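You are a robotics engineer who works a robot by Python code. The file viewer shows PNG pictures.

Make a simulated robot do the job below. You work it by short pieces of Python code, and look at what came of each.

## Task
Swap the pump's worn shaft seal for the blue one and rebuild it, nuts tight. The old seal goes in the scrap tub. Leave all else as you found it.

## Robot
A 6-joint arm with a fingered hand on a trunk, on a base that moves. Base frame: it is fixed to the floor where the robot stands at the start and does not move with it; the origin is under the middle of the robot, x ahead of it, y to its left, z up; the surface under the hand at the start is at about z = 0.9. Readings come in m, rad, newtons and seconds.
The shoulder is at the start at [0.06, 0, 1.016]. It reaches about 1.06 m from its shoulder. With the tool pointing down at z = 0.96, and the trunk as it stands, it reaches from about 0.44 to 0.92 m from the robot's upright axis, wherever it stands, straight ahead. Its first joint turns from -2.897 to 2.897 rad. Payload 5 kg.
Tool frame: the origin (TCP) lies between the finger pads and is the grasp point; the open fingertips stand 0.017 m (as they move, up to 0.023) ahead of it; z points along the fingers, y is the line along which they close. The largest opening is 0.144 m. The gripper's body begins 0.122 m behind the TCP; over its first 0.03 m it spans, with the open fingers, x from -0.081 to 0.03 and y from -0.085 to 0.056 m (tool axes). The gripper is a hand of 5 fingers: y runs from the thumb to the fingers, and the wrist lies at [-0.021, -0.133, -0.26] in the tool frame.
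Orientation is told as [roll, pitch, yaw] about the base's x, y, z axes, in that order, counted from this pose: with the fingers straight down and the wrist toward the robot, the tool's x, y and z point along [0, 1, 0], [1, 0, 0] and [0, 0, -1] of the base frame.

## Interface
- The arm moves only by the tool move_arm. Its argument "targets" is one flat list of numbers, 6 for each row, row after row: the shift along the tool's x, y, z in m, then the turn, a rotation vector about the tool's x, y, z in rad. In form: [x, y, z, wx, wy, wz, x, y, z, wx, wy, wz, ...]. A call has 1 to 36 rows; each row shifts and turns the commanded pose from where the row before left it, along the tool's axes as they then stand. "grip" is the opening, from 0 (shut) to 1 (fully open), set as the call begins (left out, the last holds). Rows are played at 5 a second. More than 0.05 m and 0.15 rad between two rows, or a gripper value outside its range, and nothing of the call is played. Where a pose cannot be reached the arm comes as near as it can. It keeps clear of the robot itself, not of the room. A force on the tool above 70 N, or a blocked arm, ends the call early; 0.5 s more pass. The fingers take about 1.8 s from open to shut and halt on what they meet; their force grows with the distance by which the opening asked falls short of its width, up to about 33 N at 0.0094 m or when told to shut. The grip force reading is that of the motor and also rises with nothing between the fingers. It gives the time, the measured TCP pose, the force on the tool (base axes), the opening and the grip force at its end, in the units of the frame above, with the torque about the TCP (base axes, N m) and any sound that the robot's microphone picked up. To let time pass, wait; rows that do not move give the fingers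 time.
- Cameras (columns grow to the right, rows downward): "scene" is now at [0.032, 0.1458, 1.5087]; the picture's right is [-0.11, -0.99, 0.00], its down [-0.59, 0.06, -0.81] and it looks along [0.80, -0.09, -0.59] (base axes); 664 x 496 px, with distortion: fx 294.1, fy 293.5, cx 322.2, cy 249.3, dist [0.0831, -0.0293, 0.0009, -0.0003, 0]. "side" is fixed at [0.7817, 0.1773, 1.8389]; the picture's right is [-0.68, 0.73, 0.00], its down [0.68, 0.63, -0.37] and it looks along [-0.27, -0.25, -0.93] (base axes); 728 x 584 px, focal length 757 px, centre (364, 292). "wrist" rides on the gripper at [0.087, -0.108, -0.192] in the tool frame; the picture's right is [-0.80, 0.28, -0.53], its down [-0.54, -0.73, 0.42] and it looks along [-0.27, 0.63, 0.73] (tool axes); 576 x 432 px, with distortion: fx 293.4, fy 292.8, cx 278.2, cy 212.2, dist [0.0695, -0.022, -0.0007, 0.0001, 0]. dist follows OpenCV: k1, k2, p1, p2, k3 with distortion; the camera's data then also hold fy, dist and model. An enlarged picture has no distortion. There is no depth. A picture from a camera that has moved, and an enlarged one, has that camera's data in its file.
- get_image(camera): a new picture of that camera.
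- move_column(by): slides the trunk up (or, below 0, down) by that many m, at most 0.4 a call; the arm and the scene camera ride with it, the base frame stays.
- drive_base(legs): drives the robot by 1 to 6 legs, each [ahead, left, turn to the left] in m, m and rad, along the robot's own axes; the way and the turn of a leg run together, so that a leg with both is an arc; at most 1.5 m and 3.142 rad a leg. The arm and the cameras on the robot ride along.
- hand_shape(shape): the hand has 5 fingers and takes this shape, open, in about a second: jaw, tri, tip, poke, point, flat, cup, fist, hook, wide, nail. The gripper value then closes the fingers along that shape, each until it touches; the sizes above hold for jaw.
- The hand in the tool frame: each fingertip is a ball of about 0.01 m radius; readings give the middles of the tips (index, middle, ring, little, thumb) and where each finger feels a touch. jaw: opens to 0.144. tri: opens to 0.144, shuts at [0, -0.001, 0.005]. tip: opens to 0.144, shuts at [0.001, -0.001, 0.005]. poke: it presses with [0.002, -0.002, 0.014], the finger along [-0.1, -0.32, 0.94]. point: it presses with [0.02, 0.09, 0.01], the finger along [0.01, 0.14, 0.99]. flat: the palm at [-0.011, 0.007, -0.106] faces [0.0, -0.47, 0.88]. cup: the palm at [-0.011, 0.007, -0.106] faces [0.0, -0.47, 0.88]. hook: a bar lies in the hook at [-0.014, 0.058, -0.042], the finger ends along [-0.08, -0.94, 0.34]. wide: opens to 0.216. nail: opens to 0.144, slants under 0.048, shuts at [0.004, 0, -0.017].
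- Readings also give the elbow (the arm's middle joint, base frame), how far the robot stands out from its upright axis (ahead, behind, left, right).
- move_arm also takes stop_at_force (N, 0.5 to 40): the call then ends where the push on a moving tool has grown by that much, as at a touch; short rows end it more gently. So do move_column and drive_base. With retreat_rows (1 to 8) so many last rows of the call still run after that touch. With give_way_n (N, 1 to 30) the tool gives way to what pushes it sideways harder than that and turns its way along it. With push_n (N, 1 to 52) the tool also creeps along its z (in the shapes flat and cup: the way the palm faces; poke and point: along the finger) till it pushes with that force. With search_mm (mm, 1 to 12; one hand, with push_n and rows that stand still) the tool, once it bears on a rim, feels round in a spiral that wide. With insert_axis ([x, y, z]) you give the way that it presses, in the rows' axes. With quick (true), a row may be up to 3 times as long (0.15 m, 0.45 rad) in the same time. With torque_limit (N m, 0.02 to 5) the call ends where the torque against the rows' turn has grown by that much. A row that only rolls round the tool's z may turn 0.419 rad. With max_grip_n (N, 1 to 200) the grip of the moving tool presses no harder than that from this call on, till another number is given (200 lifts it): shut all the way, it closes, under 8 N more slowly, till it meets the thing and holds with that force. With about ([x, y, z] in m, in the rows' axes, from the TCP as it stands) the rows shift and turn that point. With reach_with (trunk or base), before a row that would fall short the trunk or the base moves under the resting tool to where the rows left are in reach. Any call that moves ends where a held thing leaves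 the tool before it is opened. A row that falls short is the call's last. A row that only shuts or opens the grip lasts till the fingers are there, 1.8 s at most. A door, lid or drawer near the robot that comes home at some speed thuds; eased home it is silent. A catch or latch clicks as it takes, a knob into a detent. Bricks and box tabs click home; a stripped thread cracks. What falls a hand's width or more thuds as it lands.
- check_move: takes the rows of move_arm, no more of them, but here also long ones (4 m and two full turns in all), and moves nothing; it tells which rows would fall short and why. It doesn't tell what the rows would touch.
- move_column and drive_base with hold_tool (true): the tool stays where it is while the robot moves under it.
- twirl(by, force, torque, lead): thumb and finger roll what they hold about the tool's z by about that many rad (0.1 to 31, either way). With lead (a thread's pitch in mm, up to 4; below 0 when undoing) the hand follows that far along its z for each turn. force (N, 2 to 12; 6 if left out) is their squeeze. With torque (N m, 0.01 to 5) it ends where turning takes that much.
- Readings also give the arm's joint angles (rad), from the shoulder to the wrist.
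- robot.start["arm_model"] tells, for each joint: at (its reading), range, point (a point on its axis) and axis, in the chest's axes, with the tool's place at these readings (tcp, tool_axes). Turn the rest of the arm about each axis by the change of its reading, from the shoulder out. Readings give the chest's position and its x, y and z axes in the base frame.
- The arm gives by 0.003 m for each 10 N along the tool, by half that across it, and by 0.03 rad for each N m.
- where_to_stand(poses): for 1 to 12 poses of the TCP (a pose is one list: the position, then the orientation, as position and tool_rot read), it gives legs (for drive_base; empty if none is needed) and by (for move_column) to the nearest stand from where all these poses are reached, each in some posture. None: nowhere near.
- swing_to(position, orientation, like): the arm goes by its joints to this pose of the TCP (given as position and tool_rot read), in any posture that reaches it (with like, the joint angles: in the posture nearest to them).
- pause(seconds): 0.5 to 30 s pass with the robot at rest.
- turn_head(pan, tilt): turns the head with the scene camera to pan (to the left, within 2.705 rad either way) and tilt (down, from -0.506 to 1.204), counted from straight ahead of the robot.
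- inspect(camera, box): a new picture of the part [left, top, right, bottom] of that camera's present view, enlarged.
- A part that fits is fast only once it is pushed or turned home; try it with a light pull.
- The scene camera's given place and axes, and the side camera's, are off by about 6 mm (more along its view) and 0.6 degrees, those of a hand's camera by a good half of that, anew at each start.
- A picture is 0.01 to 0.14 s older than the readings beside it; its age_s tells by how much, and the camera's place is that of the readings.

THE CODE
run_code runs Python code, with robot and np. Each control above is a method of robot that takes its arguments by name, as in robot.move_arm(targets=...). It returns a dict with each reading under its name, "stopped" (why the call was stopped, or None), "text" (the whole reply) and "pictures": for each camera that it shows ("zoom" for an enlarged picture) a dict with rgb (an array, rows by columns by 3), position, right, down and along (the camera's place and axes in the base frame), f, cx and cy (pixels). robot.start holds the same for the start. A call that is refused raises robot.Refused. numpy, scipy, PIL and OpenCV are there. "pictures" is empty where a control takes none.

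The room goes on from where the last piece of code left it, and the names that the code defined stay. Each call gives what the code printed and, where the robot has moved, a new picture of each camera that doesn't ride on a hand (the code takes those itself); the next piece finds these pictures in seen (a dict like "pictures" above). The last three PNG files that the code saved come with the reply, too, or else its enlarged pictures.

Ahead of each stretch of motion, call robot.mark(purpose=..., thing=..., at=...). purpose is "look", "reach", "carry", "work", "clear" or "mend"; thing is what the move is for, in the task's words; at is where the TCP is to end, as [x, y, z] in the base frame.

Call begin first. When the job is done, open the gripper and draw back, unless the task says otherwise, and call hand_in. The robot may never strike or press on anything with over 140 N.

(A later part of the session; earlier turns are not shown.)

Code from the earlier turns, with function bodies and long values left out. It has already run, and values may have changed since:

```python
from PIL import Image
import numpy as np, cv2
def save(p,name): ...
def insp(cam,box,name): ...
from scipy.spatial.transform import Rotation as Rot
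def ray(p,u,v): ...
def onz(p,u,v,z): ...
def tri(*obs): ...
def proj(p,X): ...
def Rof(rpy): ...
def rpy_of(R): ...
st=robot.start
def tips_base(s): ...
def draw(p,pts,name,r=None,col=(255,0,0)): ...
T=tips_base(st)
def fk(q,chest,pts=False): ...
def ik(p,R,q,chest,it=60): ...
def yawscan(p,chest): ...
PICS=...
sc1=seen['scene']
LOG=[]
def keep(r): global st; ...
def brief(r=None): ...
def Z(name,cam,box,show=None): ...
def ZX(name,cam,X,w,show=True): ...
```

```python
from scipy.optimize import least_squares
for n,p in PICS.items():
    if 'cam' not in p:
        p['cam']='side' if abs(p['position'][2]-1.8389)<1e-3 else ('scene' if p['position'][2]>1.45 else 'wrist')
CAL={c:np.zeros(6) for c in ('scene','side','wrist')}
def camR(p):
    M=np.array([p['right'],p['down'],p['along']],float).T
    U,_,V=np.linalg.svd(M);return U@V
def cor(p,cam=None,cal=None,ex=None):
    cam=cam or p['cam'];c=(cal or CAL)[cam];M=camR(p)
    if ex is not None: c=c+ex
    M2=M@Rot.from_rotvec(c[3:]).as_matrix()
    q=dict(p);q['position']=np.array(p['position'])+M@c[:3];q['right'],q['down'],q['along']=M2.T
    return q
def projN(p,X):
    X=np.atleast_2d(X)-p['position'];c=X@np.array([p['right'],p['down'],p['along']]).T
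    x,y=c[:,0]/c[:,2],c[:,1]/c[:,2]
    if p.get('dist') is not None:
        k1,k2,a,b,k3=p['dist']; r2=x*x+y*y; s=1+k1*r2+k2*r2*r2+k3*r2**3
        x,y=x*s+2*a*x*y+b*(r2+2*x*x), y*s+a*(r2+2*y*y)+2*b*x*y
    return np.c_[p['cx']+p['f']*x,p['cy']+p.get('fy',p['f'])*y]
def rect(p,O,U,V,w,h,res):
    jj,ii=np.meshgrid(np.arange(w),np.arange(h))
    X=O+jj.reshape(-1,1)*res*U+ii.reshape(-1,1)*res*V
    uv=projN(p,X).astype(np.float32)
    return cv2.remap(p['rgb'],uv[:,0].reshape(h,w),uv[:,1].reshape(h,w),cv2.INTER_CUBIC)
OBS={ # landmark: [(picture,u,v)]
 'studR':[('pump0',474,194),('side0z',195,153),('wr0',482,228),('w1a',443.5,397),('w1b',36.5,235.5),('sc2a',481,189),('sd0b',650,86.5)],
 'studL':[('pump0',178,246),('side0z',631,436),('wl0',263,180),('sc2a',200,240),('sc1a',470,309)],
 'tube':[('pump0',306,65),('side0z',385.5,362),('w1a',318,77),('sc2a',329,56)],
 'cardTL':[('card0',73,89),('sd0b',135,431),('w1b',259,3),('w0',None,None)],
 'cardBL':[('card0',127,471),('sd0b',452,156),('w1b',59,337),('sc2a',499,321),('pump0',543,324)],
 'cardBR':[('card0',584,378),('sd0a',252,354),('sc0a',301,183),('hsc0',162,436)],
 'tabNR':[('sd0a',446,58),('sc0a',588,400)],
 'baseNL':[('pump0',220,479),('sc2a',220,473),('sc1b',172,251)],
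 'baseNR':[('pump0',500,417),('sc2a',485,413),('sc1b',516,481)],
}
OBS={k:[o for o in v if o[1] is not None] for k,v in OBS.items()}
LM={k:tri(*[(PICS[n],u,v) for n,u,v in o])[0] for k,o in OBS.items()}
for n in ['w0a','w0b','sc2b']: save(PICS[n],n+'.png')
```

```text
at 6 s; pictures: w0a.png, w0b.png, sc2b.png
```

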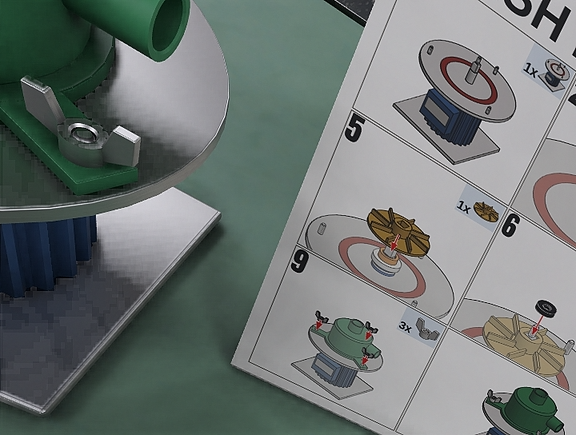

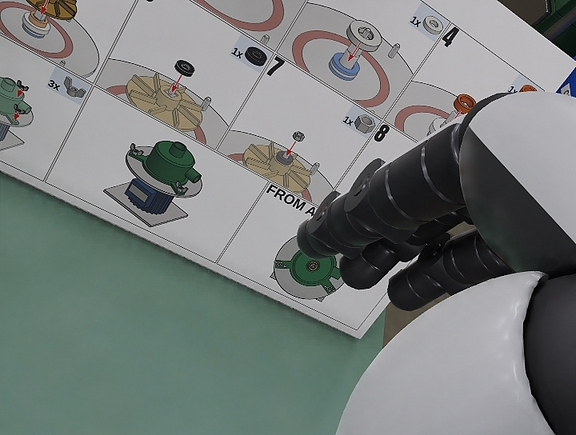

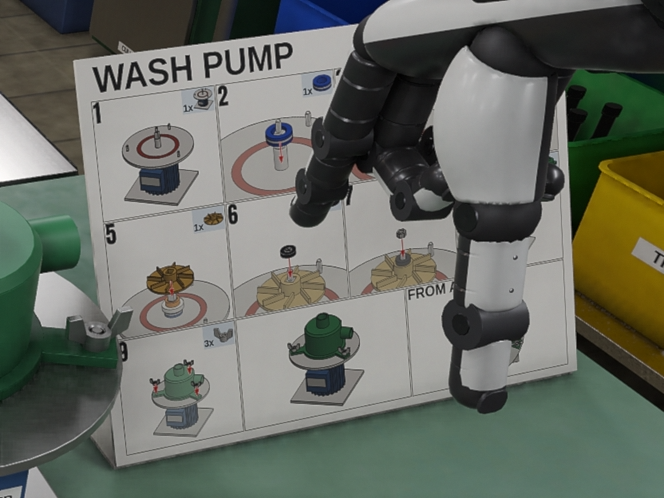

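```python
OBS['studR']+=[('w0a',84,133),('sc2b',98,329)]
OBS['cardBL']+=[('w0a',231,365),('sc2b',115,466)]
OBS['cardBR']+=[('w0b',359,337),('sc2b',577,370)]
OBS['cardTL']+=[('sc2b',74,60)]
OBS['baseNR']+=[('w0a',44,414)]
KNOWN=[] # (picture,u,v,X,sigma)
def stkey(p): return (p['cam'],)+tuple(np.round(p['position'],4))+tuple(np.round(p['along'],3))
EX={}
def C(p):
    if isinstance(p,str): p=PICS[p]
    return cor(p,ex=EX.get(stkey(p)))
def BA(verbose=True,sig=0.8):
    names=[k for k in OBS if len(OBS[k])>=2]
    for k in names:
        if k not in LM: LM[k]=tri(*[(C(n),u,v) for n,u,v in OBS[k]])[0]
    per={}
    for i,k in enumerate(names):
        for o in OBS[k]: per.setdefault(o[0],[]).append((i,o[1],o[2]))
    sk=sorted({stkey(PICS[n]) for n in list(per)+[k[0] for k in KNOWN] if PICS[n]['cam']!='side'})
    cams=['scene','side','wrist']
    per={n:(np.array([a[0] for a in v]),np.array([a[1:] for a in v],float)) for n,v in per.items()}
    x0=np.r_[np.concatenate([CAL[c] for c in cams]),np.concatenate([EX.get(s,np.zeros(6)) for s in sk]),np.concatenate([LM[k] for k in names])]
    nC=18+6*len(sk)
    pri=np.r_[[.005,.005,.008,.008,.008,.008]*2,[.003,.003,.004,.005,.005,.005],[.0004,.0004,.0004,.001,.001,.001]*len(sk)]
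    def cam_of(x,n):
        p=PICS[n];cal={c:x[6*i:6*i+6] for i,c in enumerate(cams)};ex=None
        if p['cam']!='side': j=sk.index(stkey(p));ex=x[18+6*j:24+6*j]
        return cor(p,cal=cal,ex=ex)
    def res(x):
        L=x[nC:].reshape(-1,3);out=[x[:nC]/pri]
        for n,(idx,uv) in per.items(): out.append(((projN(cam_of(x,n),L[idx])-uv)/sig).ravel())
        for n,u,v,X,s in KNOWN:
            q=cam_of(x,n);d=(X-q['position'])@q['along'];out.append((projN(q,X)[0]-[u,v])*d/q['f']/s)
        return np.concatenate(out)
    s=least_squares(res,x0,loss='soft_l1',x_scale=0.001,max_nfev=40)
    x=s.x
    for i,c in enumerate(cams): CAL[c]=x[6*i:6*i+6]
    for j,k in enumerate(sk): EX[k]=x[18+6*j:24+6*j]
    for i,k in enumerate(names): LM[k]=x[nC+3*i:nC+3*i+3]
    cov=np.linalg.inv(s.jac.T@s.jac);sd=np.sqrt(np.diag(cov))
    if verbose:
        for i,c in enumerate(cams): print(c,CAL[c],'sd',sd[6*i:6*i+6])
        for i,k in enumerate(names):
            if not k.startswith('_'): print(k,LM[k],'sd',sd[nC+3*i:nC+3*i+3],'res',[round(float(np.linalg.norm(projN(C(n),LM[k])[0]-[u,v])),1) for n,u,v in OBS[k]])
        print('rms',np.sqrt(np.mean(s.fun[nC:]**2)))
BA()
draw(C('hsc0'),T,'h1.png',0.01); draw(C('hsd0'),T,'h2.png',0.01); draw(C('w0'),T,'wr.png',0.01)
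```

```text
scene [ 0.0005  0.0049  0.0069  0.0076 -0.0087  0.0085] sd [0.0026 0.0032 0.0035 0.0031 0.0031 0.0025]
side [-0.003  -0.0057  0.0034  0.0044  0.0013 -0.005 ] sd [0.0037 0.004  0.0044 0.0037 0.0035 0.0042]
wrist [ 0.001   0.0005 -0.0068  0.0031  0.0012  0.0013] sd [0.0021 0.0022 0.0045 0.0035 0.0035 0.0029]
studR [0.6198 0.0963 1.068 ] sd [0.0027 0.0023 0.0048] res [1.1, 0.9, 0.5, 0.6, 1.0, 0.1, 0.5, 0.4, 1.6]
studL [0.5876 0.2864 1.0684] sd [0.0028 0.0022 0.0048] res [0.6, 0.2, 0.1, 0.7, 0.0]
tube [0.6475 0.1985 1.1593] sd [0.0028 0.0023 0.0046] res [0.4, 0.3, 0.5, 0.3]
cardTL [0.8126 0.0648 1.1632] sd [0.0033 0.0027 0.0047] res [0.6, 0.4, 0.9, 0.3]
cardBL [0.6628 0.0404 0.903 ] sd [0.003  0.0024 0.0053] res [0.3, 0.2, 1.4, 1.0, 1.5, 0.7, 0.8]
cardBR [ 0.7316 -0.3737  0.9036] sd [0.0038 0.0038 0.0056] res [0.4, 0.8, 1.3, 0.6, 1.5, 0.1]
tabNR [ 0.5561 -0.436   0.8965] sd [0.0032 0.0039 0.0056] res [0.5, 0.4]
baseNL [0.5307 0.2792 0.9114] sd [0.0036 0.0021 0.0058] res [0.4, 1.9, 1.6]
baseNR [0.5668 0.0848 0.9087] sd [0.0028 0.0022 0.0052] res [0.9, 0.3, 0.7, 0.2]
rms 0.7242111917815833
at 6 s; pictures: h1.png, h2.png, wr.png
```

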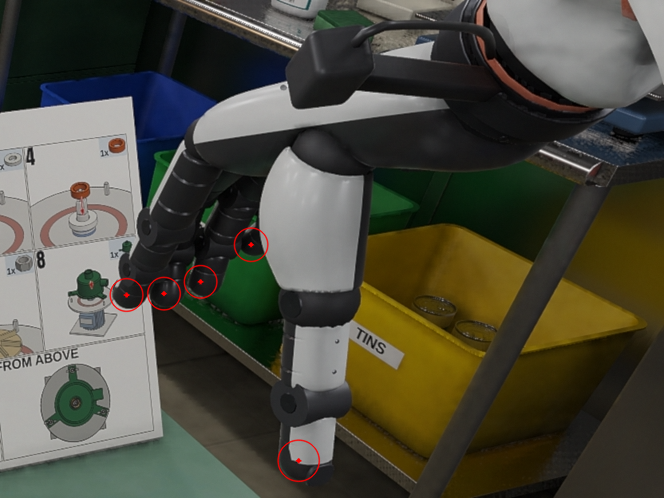

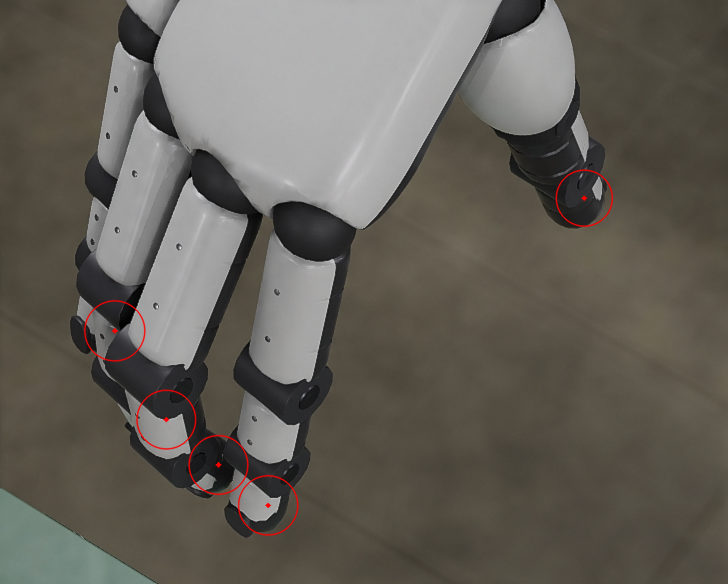

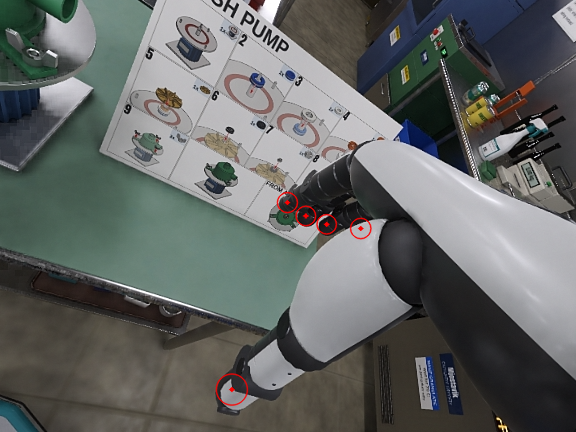

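```python
def TR(*o): return tri(*[(C(n),u,v) for n,u,v in o])
def OZ(n,u,v,z): return onz(C(n),u,v,z)
print('R wing a',TR(('side0z',158,126),('wr0',589,146),('w0a',126,134)))
print('R wing b',TR(('side0z',236,171),('wr0',376,182),('w0a',35,81)))
print('L wing a',TR(('side0z',680,462),('wl0',128,133)))
print('L wing b',TR(('side0z',597,406),('wl0',370,93)))
print('lugL top corner',TR(('side0z',660,407),('wl0',240,322)))
print('lugL bottom', OZ('wl0',245,358,1.05), OZ('wl0',245,358,1.045))
print('lugR top corner',TR(('side0z',205,114),('wr0',558,343),('w0a',72,186)))
def circ3(obs,x0):
    # horizontal circle (cx,cy,z,r) from edge pixels in several views
    def res(x):
        return [np.hypot(*(OZ(n,u,v,x[2])[:2]-x[:2]))-x[3] for n,u,v in obs]
    s=least_squares(res,x0,x_scale=0.001);return s.x,np.abs(s.fun).max()
print('cover chamfer low',circ3([('side0z',556,390),('side0z',365,190),('side0z',184,380),('side0z',370,578),('w1a',108,112),('w1a',320,277),('w1a',200,237),('w1a',458,200),('pump0',310,176),('pump0',210,118),('pump0',413,115)],[.65,.2,1.12,.07]))
print('plate top',circ3([('side0z',325,82),('side0z',19,400),('side0z',663,430),('side0z',570,182),('pump0',138,228),('pump0',330,323),('pump0',200,307),('sc2a',135,200),('sc2a',330,324),('w0a',229,85),('w0a',60,207)],[.65,.2,1.04,.12]))
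print('tube top',circ3([('side0z',450,363),('side0z',385,297),('side0z',321,362),('side0z',385,427),('w1a',256,55),('w1a',381,100),('w1a',335,123),('w1a',297,33),('sc2a',293,57),('sc2a',365,56)],[.65,.2,1.16,.022]))
s0=robot.start
def totool(X,s=None):
    s=s or st;return (np.array(X)-s['position'])@Rof(s['tool_rot'])
for n,a,b in [('PIP',(307,396),(146,226)),('DIP',(290,472),(125,268)),('thIP',(588,175),(289,403)),('MCP',(312,228),(203,146))]:
    X,e=TR(('hsd0',*a),('hsc0',*b));print(n,totool(X,s0),e)
Z('sd2a','side',[300,90,560,330],True);Z('sc2h','scene',[445,130,585,275],True)
```

```text
R wing a (array([0.6235, 0.0793, 1.0797]), [0.0005, 0.0007, 0.0007])
R wing b (array([0.6167, 0.1135, 1.0813]), [0.0001, 0.0006, 0.0005])
L wing a (array([0.5856, 0.3035, 1.0806]), [0.0002, 0.0002])
L wing b (array([0.5908, 0.2689, 1.0808]), [0.0, 0.0])
lugL top corner (array([0.5686, 0.2896, 1.0569]), [0.0002, 0.0002])
lugL bottom [0.5685 0.2899 1.05  ] [0.5744 0.2915 1.045 ]
lugR top corner (array([0.6019, 0.0869, 1.0564]), [0.0007, 0.0011, 0.0012])
cover chamfer low (array([0.6485, 0.1989, 1.12  , 0.066 ]), np.float64(0.0019500848343631527))
plate top (array([0.6473, 0.1978, 1.0509, 0.1245]), np.float64(0.001947786538279414))
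tube top (array([0.6477, 0.1982, 1.1593, 0.0218]), np.float64(0.0010600286881853604))
PIP [ 0.0196  0.0635 -0.0513] [0.0002, 0.0002]
DIP [ 0.0177  0.075  -0.0177] [0.0004, 0.0004]
thIP [ 0.0108 -0.0742 -0.0266] [0.0004, 0.0004]
MCP [ 0.0121  0.0437 -0.1077] [0.0013, 0.0013]
at 6 s; pictures: sd2a.png, sc2h.png
```

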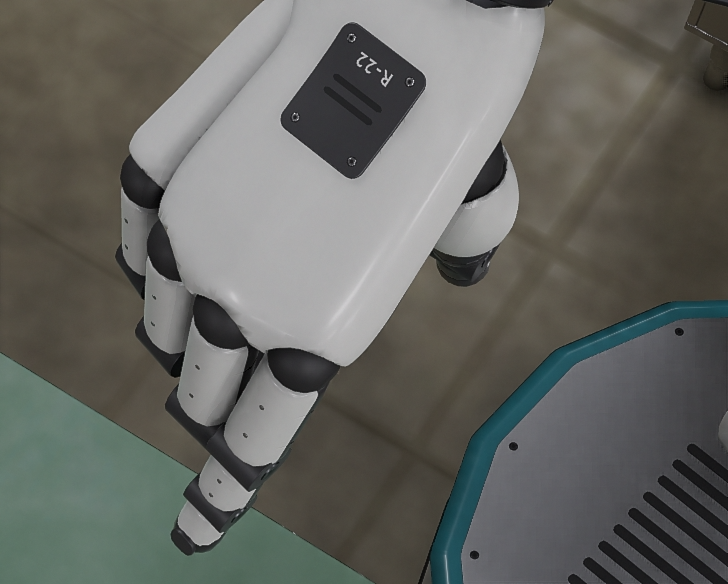

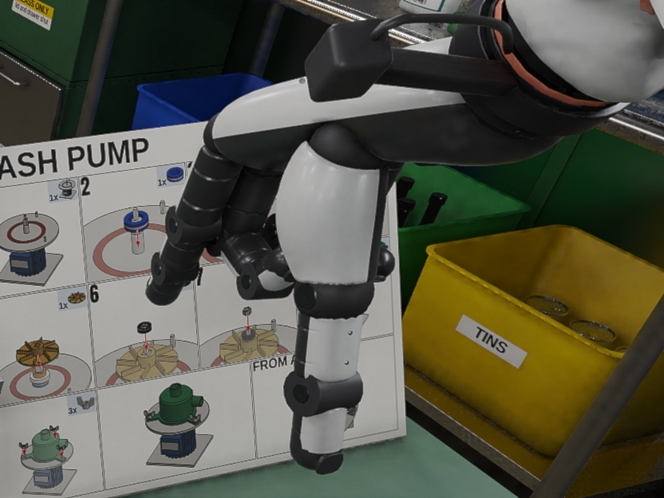

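```python
robot.mark(purpose='reach',thing='right wing nut',at=[0.60,0.075,1.10])
keep(robot.hand_shape(shape='poke'));print(st['text'])
Z('pk_sd','side',[300,90,560,330],True);Z('pk_sc','scene',[445,130,585,275],True);Z('pk_w','wrist',[170,130,450,340],True)
```

```text
time: 7.7
position: [0.5155, 0.0002, 1.169]
tool_rot: [-0.001, 0.001, 0.001]
ft_force: [-0.2, -1.0, 0.5]
ft_torque: [-0.01, -0.03, -0.01]
finger_gap: 0.0001
grasp_force: 0.0
shape: poke
fingertips: [[0.0021, 0.0076, 0.0075], [-0.0134, -0.0045, -0.0586], [-0.0363, -0.0095, -0.0749], [-0.0537, -0.0122, -0.0809], [0.013, -0.0006, -0.0544]]
joint angles: [0.658, -0.237, 0.0, 1.754, 0.047, 1.325, -1.115]
elbow: [0.0596, 0.2274, 1.3695]
trunk travel left (down, up): [-0.425, 0.165]
robot x, y, heading: [0.0361, 0.2046, 0.004]
stands out: [0.545, 0.319, 0.319, 0.319]
chest position: [0.0346, 0.2007, 1.0158]
chest axes: [[1.0, -0.0001, -0.0002], [0.0001, 1.0, 0.0], [0.0002, 0.0, 1.0]]
head pan, tilt: [-0.099, 0.658]
at 8 s; pictures: scene, side, pk_sd.png, pk_sc.png, pk_w.png
```

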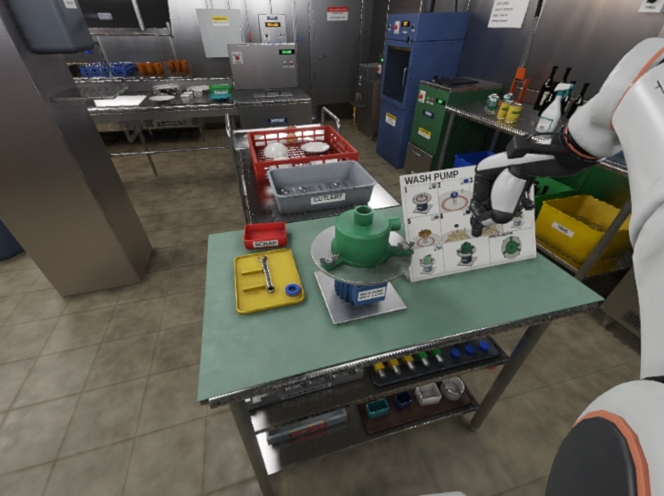

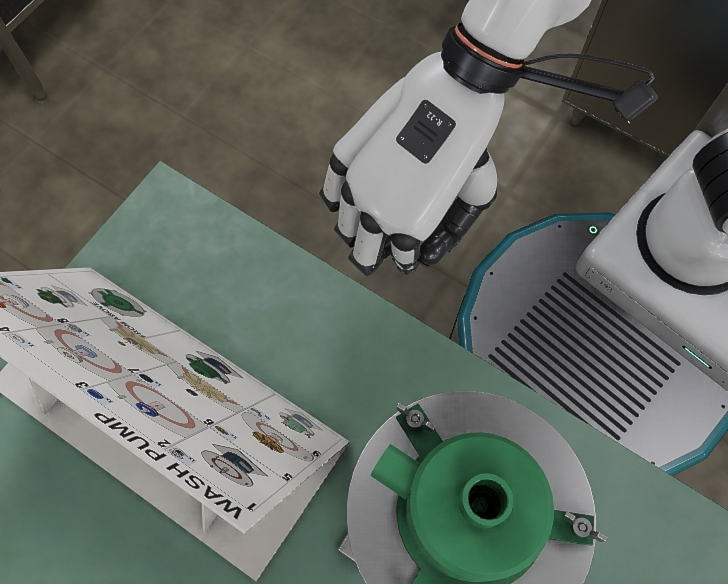

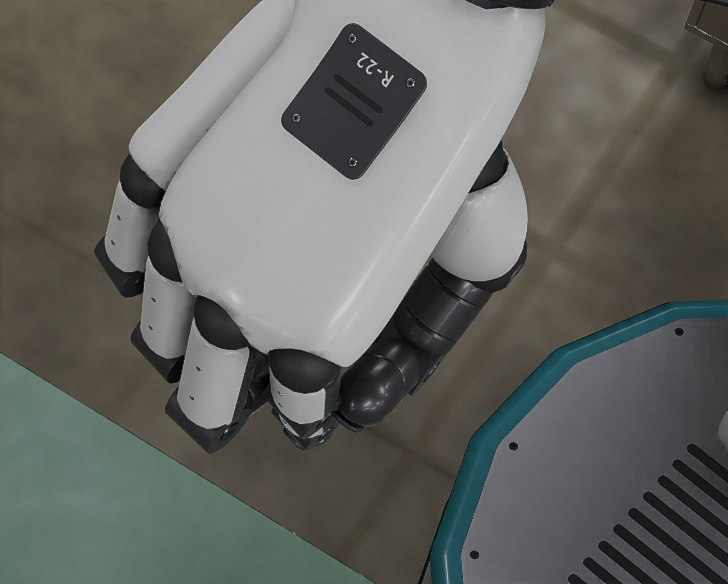

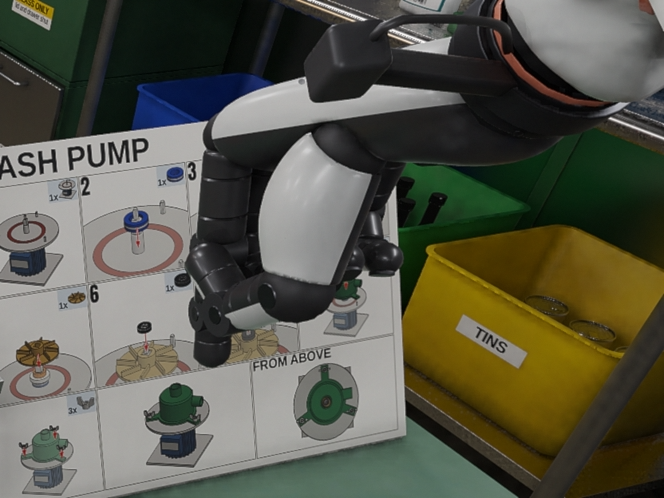

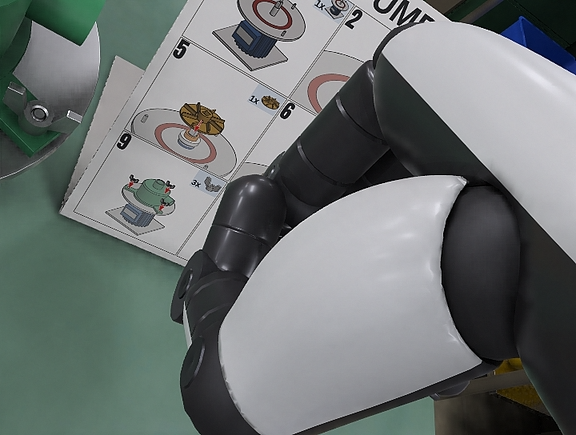

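```python
for n,o in [('thIP',[('pk_sc',216,317),('pk_w',186,282)]),('thMCP',[('pk_sc',266,295),('pk_w',194,366)]),('thtip',[('pk_sc',208,263),('pk_w',254,205),('pk_sd',368,398)])]:
    X,e=TR(*o);print(n,totool(X),e)
def chain(pts,rs,n=4):
    out=[]
    for i in range(len(pts)-1):
        for t in np.linspace(0,1,n): out.append(np.r_[np.array(pts[i])*(1-t)+np.array(pts[i+1])*t,rs[i]*(1-t)+rs[i+1]*t])
    return out
CURL=chain([(-0.012,0.046,-0.1),(-0.014,0.045,-0.045),(-0.014,0.012,-0.041),(-0.0134,-0.0045,-0.0586)],[.013,.014,.013,.01])+\
 chain([(-0.035,0.042,-0.108),(-0.038,0.04,-0.054),(-0.037,0.005,-0.055),(-0.0363,-0.0095,-0.0749)],[.013,.014,.013,.01])+\
 chain([(-0.057,0.032,-0.115),(-0.068,0.033,-0.062),(-0.06,0.0,-0.06),(-0.0537,-0.0122,-0.0809)],[.013,.014,.013,.01])
PALM=[np.r_[x,y,z,.022] for x in (0.005,-0.025,-0.05) for y,z in ((0.03,-0.115),(0,-0.13),(-0.03,-0.15),(-0.06,-0.175))]+[np.r_[0.087,-0.108,-0.2,.03]]
POKE=np.array(chain([(0.002,0.0076,0.0075),(0.004,0.015,-0.014),(0.007,0.027,-0.047),(0.012,0.044,-0.1)],[.01,.013,.014,.013])+CURL+PALM+
  chain([(0.013,-0.0006,-0.0544),(0.012,-0.024,-0.036),(0.008,-0.06,-0.06),(0.0,-0.035,-0.125)],[.01,.014,.017,.022]))
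def drawS(n,S,name,s=None):
    s=s or PICS[n]['st'];p=C(n);im=p['rgb'].copy()
    X=np.array(s['position'])+S[:,:3]@Rof(s['tool_rot']).T
    for x,r in zip(X,S[:,3]):
        u=proj(p,x);d=(x-p['position'])@p['along']
        if d>0.03: cv2.circle(im,(int(u[0]),int(u[1])),int(r*p['f']/d),(255,0,0),1,cv2.LINE_AA)
    Image.fromarray(im).save(name)
drawS('pk_sc',POKE,'a.png');drawS('pk_sd',POKE,'b.png')
```

```text
thIP [ 0.026  -0.0178 -0.0369] [0.0001, 0.0001]
thMCP [ 0.0314 -0.0557 -0.073 ] [0.0013, 0.0013]
thtip [ 0.0197  0.013  -0.0509] [0.0011, 0.0014, 0.0024]
at 8 s; pictures: a.png, b.png
```

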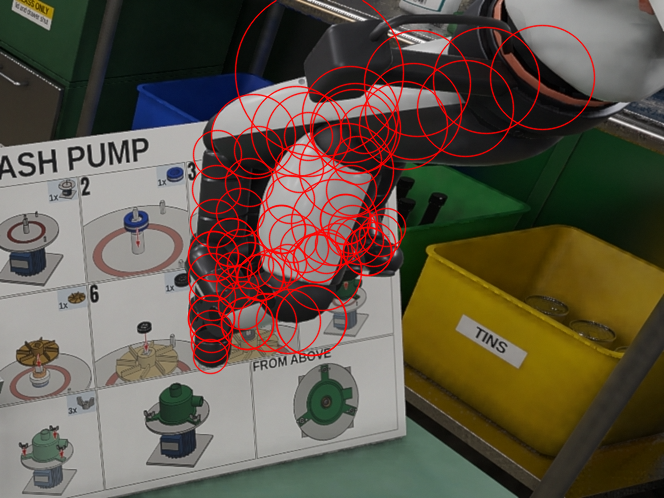

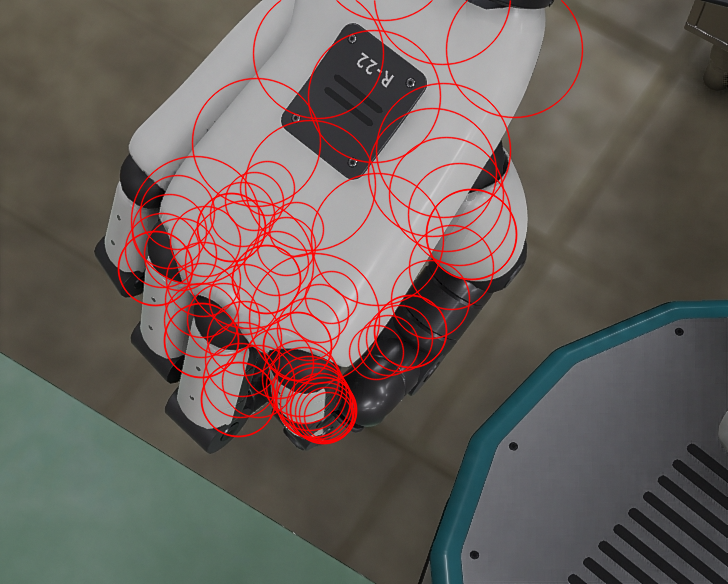

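```python
CURL=np.array(chain([(-0.012,0.048,-0.1),(-0.018,0.05,-0.047),(-0.016,0.014,-0.041),(-0.0134,-0.0045,-0.0586)],[.013,.014,.013,.01])+\
 chain([(-0.037,0.044,-0.108),(-0.043,0.045,-0.056),(-0.04,0.008,-0.055),(-0.0363,-0.0095,-0.0749)],[.013,.014,.013,.01])+\
 chain([(-0.06,0.035,-0.115),(-0.072,0.037,-0.065),(-0.062,0.003,-0.06),(-0.0537,-0.0122,-0.0809)],[.013,.014,.013,.01]))
POKE=np.array(chain([(0.002,0.0076,0.0075),(0.003,0.017,-0.014),(0.006,0.03,-0.047),(0.012,0.046,-0.1)],[.01,.013,.014,.013])+list(CURL)+PALM+
  chain([(0.018,0.008,-0.052),(0.016,-0.019,-0.04),(0.016,-0.058,-0.07),(0.0,-0.035,-0.125)],[.012,.013,.016,.022]))
PC=np.array([0.6476,0.1984]);ZP=1.050
def sd_cyl(X,c,r,z0,z1):
    d=np.c_[np.hypot(X[:,0]-c[0],X[:,1]-c[1])-r,np.abs(X[:,2]-(z0+z1)/2)-(z1-z0)/2]
    return np.linalg.norm(np.maximum(d,0),axis=1)+np.minimum(d.max(1),0)
def sd_seg(X,a,b,r):
    a=np.array(a);b=np.array(b);t=np.clip((X-a)@(b-a)/((b-a)@(b-a)),0,1);return np.linalg.norm(X-a-t[:,None]*(b-a),axis=1)-r
o1=TR(('side0z',131,221),('w1a',526,256))
print('outlet',o1, OZ('side0z',131,221,1.095),OZ('side0z',80,301,1.095),OZ('side0z',208,269,1.095))
def clear_cover(S,p,R):
    X=p+S[:,:3]@R.T
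    d=np.minimum.reduce([sd_cyl(X,PC,.066,ZP,1.126),sd_cyl(X,PC,.022,ZP,1.16),sd_seg(X,np.r_[PC,1.095],[0.672,0.112,1.095],.018),sd_cyl(X,PC,.125,1.0,1.056)])
    return d-S[:,3]
def lean(psi,az,ang):
    # yaw psi, then lean the hand's top towards azimuth az by ang (deg)
    az=np.radians(az);ax=np.array([-np.sin(az),np.cos(az),0])
    return Rot.from_rotvec(ax*np.radians(ang)).as_matrix()@Rof([0,0,np.radians(psi)])
NUT={'R':np.array([0.620,0.0963]),'L':np.array([0.588,0.2864]),'F':PC+0.106*np.array([np.cos(.25),np.sin(.25)])}
TIP=np.array([0.0021,0.0076,0.0075])
chest=np.array(st['chest position'])
def circ_clear(c,R,rad=0.021,z=1.073):
    return min(clear_cover(POKE[1:],np.r_[c+rad*np.array([np.cos(a),np.sin(a)]),z]-R@TIP,R).min() for a in np.linspace(0,6.28,12,endpoint=False))
for n,c in NUT.items():
    az=np.degrees(np.arctan2(*(c-PC)[::-1]));print(n,az)
    for psi in range(-90,121,15):
        row=[]
        for ang in (0,10,20,30):
            R=lean(psi,az,ang);q,e,s=ik(np.r_[c,1.08],R,st['joint angles'],chest,200)
            row.append('%5.1f%s'%(1000*circ_clear(c,R),' ' if e<1e-3 else 'x'))
        print('  ',psi,*row)
```

```text
outlet (array([0.6667, 0.1013, 1.131 ]), [0.0005, 0.0005]) [0.6609 0.0983 1.095 ] [0.6956 0.1045 1.095 ] [0.6544 0.1312 1.095 ]
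R -105.1268341469748
   -90 -19.4  -14.1   -4.6    5.1 
   -75 -18.5  -14.0   -5.1    4.6 
   -60 -18.5  -13.4   -4.0    5.7 
   -45 -17.9   -9.4   -0.3    5.4 
   -30 -11.7   -3.4    0.6    3.2 
   -15  -7.7   -4.4   -1.1    1.5 
   0  -8.5   -5.6   -2.2    0.3 
   15  -8.6   -5.5   -2.5   -0.2 
   30 -12.0   -4.4   -1.9    0.2 
   45 -12.5   -4.9   -0.7    1.3 
   60 -14.2   -7.1   -0.4    3.0 
   75 -14.2   -9.7   -1.5    5.1 
   90 -15.8   -9.0   -4.0    4.6x
   105 -15.8x  -9.8x  -4.3x   4.3x
   120 -15.8x -10.4x  -4.2x   4.6x
L 124.10871399677153
   -90 -12.5   -3.9    5.5    9.6 
   -75 -12.5   -7.2    1.6    9.2 
   -60 -14.2   -8.8   -1.4    6.6 
   -45 -14.2   -9.1   -3.0    4.9 
   -30 -15.8   -8.7   -4.2    4.4 
   -15 -15.8  -10.6   -4.3    4.3 
   0 -23.5  -11.3   -3.1    6.4 
   15 -28.5  -15.8    1.1   10.8 
   30 -18.6   -6.7    5.6   11.9 
   45 -12.6   -1.1    7.0   11.8 
   60  -7.6    1.8    7.0   11.4 
   75  -4.7    1.7    9.6   11.1 
   90  -9.4   -0.6    9.2   10.8 
   105 -11.0   -4.6    3.2   10.7 
   120 -16.8   -8.4    0.5    9.2 
F 14.323944878270584
   -90 -27.8  -15.0x   2.5x  11.8x
   -75 -16.9   -4.1    6.3x  12.1x
   -60 -11.0   -0.2    6.8   11.7x
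   -45  -6.8    1.8    7.2   11.3x
   -30  -4.5    2.0   10.5   11.0 
   -15  -9.5   -2.9    6.4   10.8 
   0 -13.9   -5.5    1.6   10.6 
   15 -18.5  -10.9   -1.7    7.8 
   30 -19.2  -13.9   -4.4    5.3x
   45 -18.5  -14.0   -4.9    4.8x
   60 -18.5  -13.1   -3.7x   6.0x
   75 -17.5   -9.0    0.1x   9.4x
   90 -11.2   -2.9x   5.8x  11.9x
   105  -7.1x   2.8x  11.0x  12.2x
   120  -4.3x   5.0x  10.3x  11.5x
at 8 s; pictures: none, as the robot has not moved
```

```python
print(TR(('side0z',105.5,261),('w0a',171,17)))
OD=np.array([np.cos(np.radians(-72.5)),np.sin(np.radians(-72.5)),0]);ZO=1.097
def sd_out(X):
    Y=X-np.r_[PC,ZO];t=Y@OD;r=np.linalg.norm(Y-t[:,None]*OD,axis=1)
    d=np.c_[r-.018,np.abs(t-.051)-.051];return np.linalg.norm(np.maximum(d,0),axis=1)+np.minimum(d.max(1),0)
def clear_cover(S,p,R):
    X=p+S[:,:3]@R.T
    d=np.minimum.reduce([sd_cyl(X,PC,.066,ZP,1.126),sd_cyl(X,PC,.022,ZP,1.16),sd_out(X),sd_cyl(X,PC,.125,1.0,1.056)])
    return d-S[:,3]
FD=np.array([-0.1,-0.32,0.94])
for n,c in NUT.items():
    out=[]
    for psi in range(-90,121,15):
        for az in range(-180,180,15):
            for ang in (15,20,25,30):
                R=lean(psi,az,ang);cl=circ_clear(c,R)
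                if cl>0.006:
                    q,e,s=ik(np.r_[c,1.08],R,st['joint angles'],chest,100)
                    if e<1e-3: out.append((round(abs(psi)/6+ang-min(cl,.01)*2000+np.degrees(np.arccos(-(R@FD)[2]))*.3,1),psi,az,ang,round(cl*1000,1),round(np.degrees(np.arccos(-(R@FD)[2]))),round(s,3)))
    print(n);[print('  ',o) for o in sorted(out)[:8]]
```

```text
(array([0.6793, 0.1016, 1.1003]), [0.0003, 0.0003])
R
   (np.float64(14.5), 0, -165, 25, np.float64(6.2), 7, np.float64(0.061))
   (np.float64(16.4), -15, -165, 25, np.float64(6.8), 8, np.float64(0.035))
   (np.float64(16.7), 0, -165, 30, np.float64(8.3), 11, np.float64(0.064))
   (np.float64(17.8), -15, -150, 25, np.float64(6.7), 12, np.float64(0.051))
   (np.float64(17.8), 0, -150, 30, np.float64(7.9), 12, np.float64(0.079))
   (np.float64(18.1), -15, -165, 30, np.float64(9.0), 12, np.float64(0.035))
   (np.float64(20.0), -15, -150, 30, np.float64(8.6), 16, np.float64(0.053))
   (np.float64(20.2), 15, -150, 30, np.float64(7.8), 11, np.float64(0.103))
L
   (np.float64(21.2), 30, 135, 25, np.float64(9.2), 32, np.float64(0.054))
   (np.float64(21.3), 30, 120, 25, np.float64(9.8), 36, np.float64(0.072))
   (np.float64(22.0), 15, 135, 30, np.float64(10.2), 32, np.float64(0.061))
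   (np.float64(22.7), 45, 135, 20, np.float64(7.2), 32, np.float64(0.077))
   (np.float64(23.4), 15, 120, 30, np.float64(10.8), 36, np.float64(0.08))
   (np.float64(23.6), 45, 135, 25, np.float64(9.8), 36, np.float64(0.067))
   (np.float64(23.8), 75, 135, 20, np.float64(9.9), 37, np.float64(0.122))
   (np.float64(24.1), 30, 150, 25, np.float64(7.1), 28, np.float64(0.04))
F
   (np.float64(15.4), -30, 45, 20, np.float64(10.0), 35, np.float64(0.077))
   (np.float64(16.1), -30, 30, 20, np.float64(10.8), 37, np.float64(0.069))
   (np.float64(16.4), -30, 45, 15, np.float64(6.4), 31, np.float64(0.083))
   (np.float64(16.6), -30, 15, 20, np.float64(10.6), 39, np.float64(0.064))
   (np.float64(16.6), -30, 30, 15, np.float64(6.6), 32, np.float64(0.078))
   (np.float64(17.5), -30, 60, 20, np.float64(8.5), 32, np.float64(0.085))
   (np.float64(17.9), -30, 15, 15, np.float64(6.1), 34, np.float64(0.075))
   (np.float64(18.2), -30, 0, 20, np.float64(9.3), 40, np.float64(0.061))
at 8 s; pictures: none, as the robot has not moved
```

```python
from scipy.spatial.transform import Slerp
def meas(s=None):
    s=s or st;return np.array(s['position'],float),Rof(s['tool_rot'])
CMD=list(meas())
def sync(): CMD[:]=meas()
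def rows_of(poses,start=None):
    p,R=start or CMD;out=[]
    for p2,R2 in poses:
        out+=list(R.T@(p2-p))+list(Rot.from_matrix(R.T@R2).as_rotvec());p,R=p2,R2
    return [float(x) for x in out]
def play(poses,quiet=False,**kw):
    assert len(poses)<=36,len(poses)
    r=keep(robot.move_arm(targets=rows_of(poses),**kw))
    free=not any(k in kw for k in ('push_n','give_way_n','search_mm'))
    p,R=meas()
    if r['stopped'] or not free: sync()
    else: CMD[:]=[np.array(poses[-1][0],float),poses[-1][1]]
    if not quiet:
        brief();print('   off mm',np.round(1000*(p-poses[-1][0]),1),'deg',np.round(np.degrees(Rot.from_matrix(R@poses[-1][1].T).as_rotvec()),2))
    extra=[l for l in r['text'].split('\n') if not l.startswith(('time:','position:','tool_rot:','ft_force:','ft_torque:','finger_gap:','grasp_force:','shape:','fingertips:','joint angles','elbow','trunk travel','robot x','stands out','chest ','head pan'))]
    if extra and (not quiet or r['stopped']): print('   ',' | '.join(extra))
    return r
def path(wps,v=0.035,w=0.12,blend=0.02,acc=3,vend=None):
    # smooth rows through way points; v, w per row
    P=[np.array(CMD[0])]+[np.array(a,float) for a,b in wps];Rs=[CMD[1]]+[b for a,b in wps]
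    ps=[];qs=[];k=v/w
    for i in range(len(P)-1):
        ang=Rot.from_matrix(Rs[i].T@Rs[i+1]).magnitude();L=max(np.linalg.norm(P[i+1]-P[i]),ang*k,1e-6)
        n=max(2,int(L/0.0005));t=np.arange(n)/n
        ps.append(P[i]+t[:,None]*(P[i+1]-P[i]));qs.append(Slerp([0,1],Rot.from_matrix([Rs[i],Rs[i+1]]))(t).as_quat())
    ps=np.vstack(ps+[P[-1][None]]);qs=np.vstack(qs+[Rot.from_matrix(Rs[-1]).as_quat()[None]])
    for i in range(1,len(qs)):
        if qs[i]@qs[i-1]<0: qs[i]*=-1
    N=len(ps);h=int(blend/0.0005);A=np.c_[ps,qs];cs=np.vstack([np.zeros(7),np.cumsum(A,0)])
    i=np.arange(N);hh=np.minimum(h,np.minimum(i,N-1-i));A=(cs[i+hh+1]-cs[i-hh])/(2*hh+1)[:,None]
    L=(N-1)*0.0005
    n=1
    while True:
        wts=np.minimum(1,np.minimum(np.arange(n)+1,(n-np.arange(n))*(acc/(vend or acc)))/acc)
        if wts.sum()*v>=L: break
        n+=1
    s=np.cumsum(wts)/wts.sum()*(N-1)
    out=[]
    for x in s:
        j=min(int(x),N-2);a=A[j]+(x-j)*(A[j+1]-A[j]);out.append((a[:3],Rot.from_quat(a[3:]).as_matrix()))
    out[-1]=(P[-1],Rs[-1]);return out
def check(poses):
    r=robot.check_move(targets=rows_of(poses));print('check:',r['text'][:400]);return r
def go(*wps,v=0.035,w=0.12,blend=0.02,acc=3,vend=None,**kw):
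    return play(path(list(wps),v,w,blend,acc,vend),**kw)
def pol(c,az,rad,z): return np.r_[np.array(c[:2])+rad*np.array([np.cos(np.radians(az)),np.sin(np.radians(az))]),z]
RP={'R':lean(15,-150,30),'L':lean(50,130,25),'F':lean(-30,40,20)}
R=RP['R'];tgt=pol(NUT['R'],20,0.021,1.103)-R@TIP
ps=path([(tgt+[-0.01,-0.015,0.03],R),(tgt,R)])
print(len(ps),min(clear_cover(POKE,p,R_).min() for p,R_ in ps));check(ps)
robot.mark(purpose='reach',thing='right wing nut',at=list(tgt))
play(ps);print(st['joint angles'],st['chest position'])
ZX('a1w','wrist',np.r_[NUT['R'],1.07],200);ZX('a1s','scene',np.r_[NUT['R'],1.09],80);ZX('a1d','side',np.r_[NUT['R'],1.09],180)
```

```text
8 0.00853944662643595
check: every row is in reach
fingertips at the last pose, as now bent (base frame): [[0.64, 0.103, 1.105], [0.604, 0.069, 1.154], [0.6, 0.043, 1.162], [0.601, 0.024, 1.164], [0.603, 0.096, 1.155]]
t 10.3 pos [0.6308 0.0971 1.1063] rpy [  8.5 -28.7  12.5] F [-0.1, 0.3, 0.5] T [-0.01, 0.0, -0.01] gap 0.0001 gf 0.0 stop None
   off mm [ 0.2 -1.   0.7] deg [-0.01  0.18 -0.3 ]
    joints allow a turn about the tool's z of: [0.524, -1.222]
[0.595, -0.157, 0.0, 2.084, 1.047, 1.019, -1.827] [0.0348, 0.2008, 1.0158]
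at 10 s; pictures: scene, side, a1w.png, a1s.png, a1d.png
```

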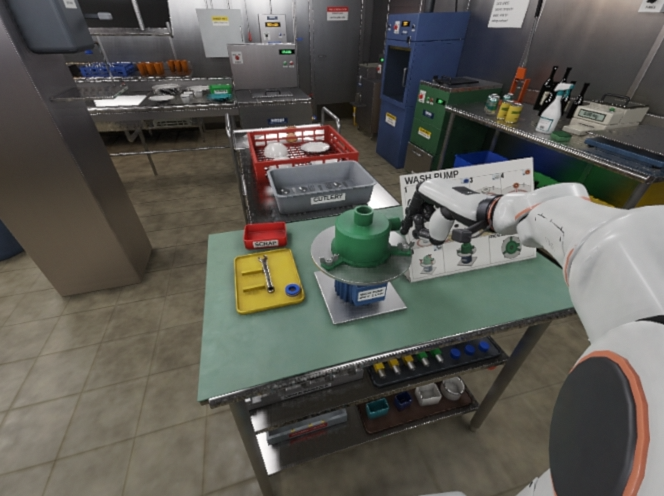

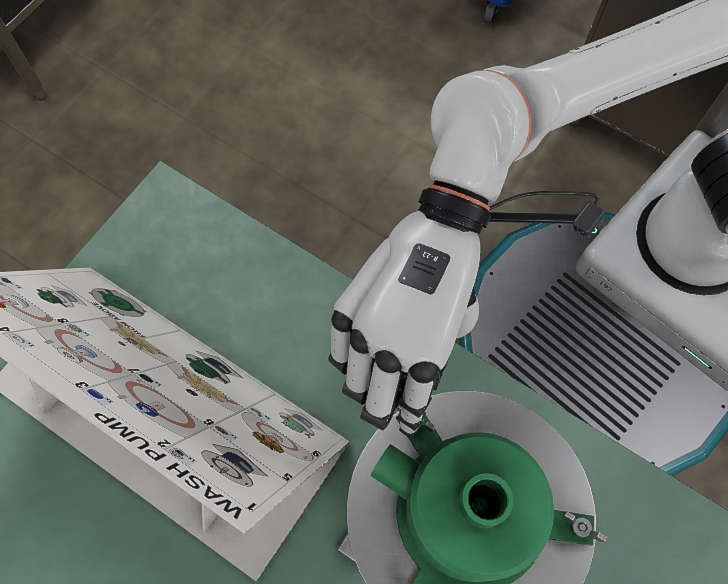

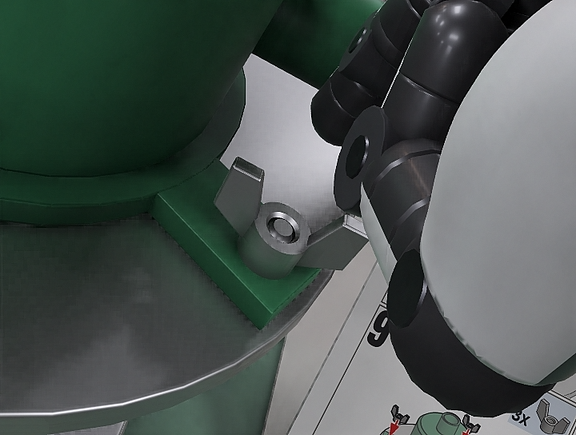

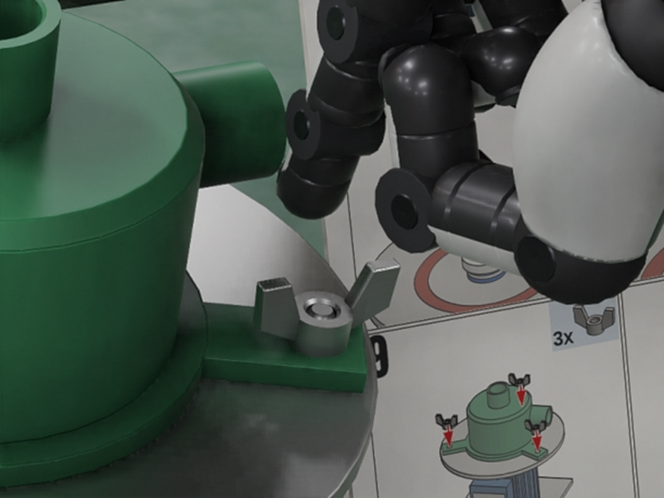

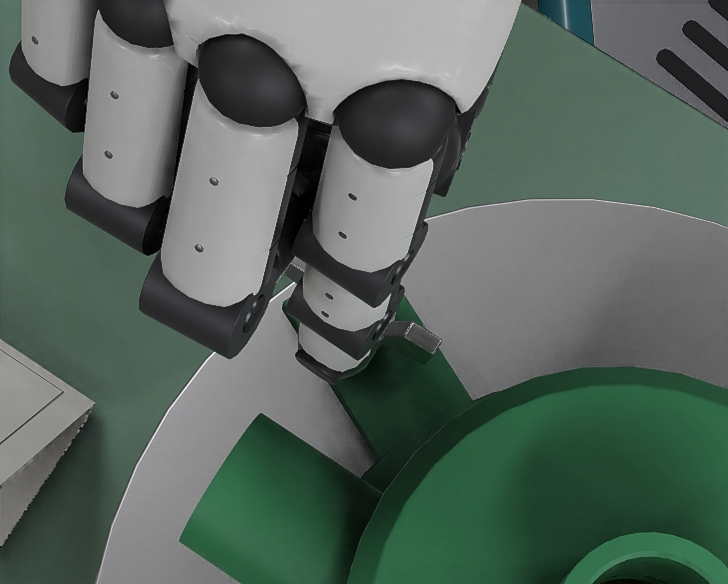

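```python
OBS['studR']+=[('a1w',282,226),('a1s',320,307)]
OBS['wRb']=[('side0z',236,171),('wr0',376,182),('w0a',35,81),('a1w',248,169),('a1s',273,284),('a1d',423,338)]
OBS['lugRc']=[('side0z',205,114),('wr0',558,343),('w0a',72,186),('a1w',271,315),('a1s',363,374)]
tb=tips_base(st)[0]
KNOWN+=[('a1s',311,184,tb,0.001),('a1w',340,115,tb,0.001)]
t0=tips_base(s0)
KNOWN+=[('hsc0',128,292,t0[0],0.0012),('hsc0',302,461,t0[4],0.0012),('hsd0',572,199,t0[4],0.0012),('hsd0',258,505,t0[0],0.0015),('w0b',318,240,t0[0],0.001)]
BA()
for n,u,v,X,s in KNOWN: print(n,proj(C(n),X)-[u,v])
Z('a1full','wrist',[0,0,576,432],True)
draw(C('a1s'),tips_base(st),'a.png',0.01);draw(C('a1w'),tips_base(st),'b.png',0.01)
```

```text
scene [-0.0022  0.0044  0.0062  0.0078 -0.0072  0.0078] sd [0.002  0.0019 0.0012 0.0026 0.0027 0.0018]
side [-0.001  -0.0051  0.0028  0.0053  0.0017 -0.0045] sd [0.0026 0.0027 0.0018 0.0032 0.0032 0.0032]
wrist [ 0.0004 -0.0021 -0.0085  0.0012  0.0006 -0.001 ] sd [0.001  0.0012 0.0011 0.0029 0.0028 0.002 ]
studR [0.6187 0.0983 1.0699] sd [0.0012 0.0007 0.001 ] res [0.8, 1.3, 1.9, 0.4, 1.1, 0.1, 0.2, 1.1, 1.6, 0.7, 1.4]
studL [0.5865 0.2881 1.0701] sd [0.0015 0.0008 0.0012] res [0.6, 0.1, 0.1, 0.7, 0.2]
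tube [0.6463 0.2003 1.1609] sd [0.0014 0.0007 0.0011] res [0.5, 0.6, 0.7, 0.5]
cardTL [0.8111 0.0668 1.1648] sd [0.0014 0.0009 0.0011] res [0.4, 0.1, 0.3, 0.3]
cardBL [0.6614 0.0423 0.9053] sd [0.0014 0.0009 0.0015] res [0.3, 0.2, 1.4, 0.9, 1.3, 0.6, 0.9]
cardBR [ 0.7297 -0.3709  0.9063] sd [0.0019 0.0017 0.0021] res [0.2, 0.8, 1.5, 0.6, 2.0, 0.2]
tabNR [ 0.5546 -0.433   0.8992] sd [0.0016 0.0018 0.0022] res [0.3, 0.3]
baseNL [0.5298 0.2808 0.9131] sd [0.0029 0.001  0.0031] res [0.5, 2.1, 2.0]
baseNR [0.5658 0.0865 0.9106] sd [0.0013 0.0008 0.0014] res [1.1, 0.3, 0.7, 0.1]
wRb [0.6155 0.1152 1.0824] sd [0.0012 0.0007 0.001 ] res [0.5, 0.1, 3.1, 0.4, 0.5, 0.6]
lugRc [0.6011 0.0885 1.0587] sd [0.0012 0.0007 0.0011] res [1.7, 2.4, 3.5, 0.2, 2.7]
rms 1.0207505805971473
a1s [0.5501 0.6845]
a1w [ 4.0335 -5.5671]
hsc0 [0.7762 3.7301]
hsc0 [-0.4862  0.3904]
hsd0 [ 4.7806 -0.155 ]
hsd0 [2.795  0.7762]
w0b [-0.6358 -1.6989]
at 10 s; pictures: a1full.png, a.png, b.png
```

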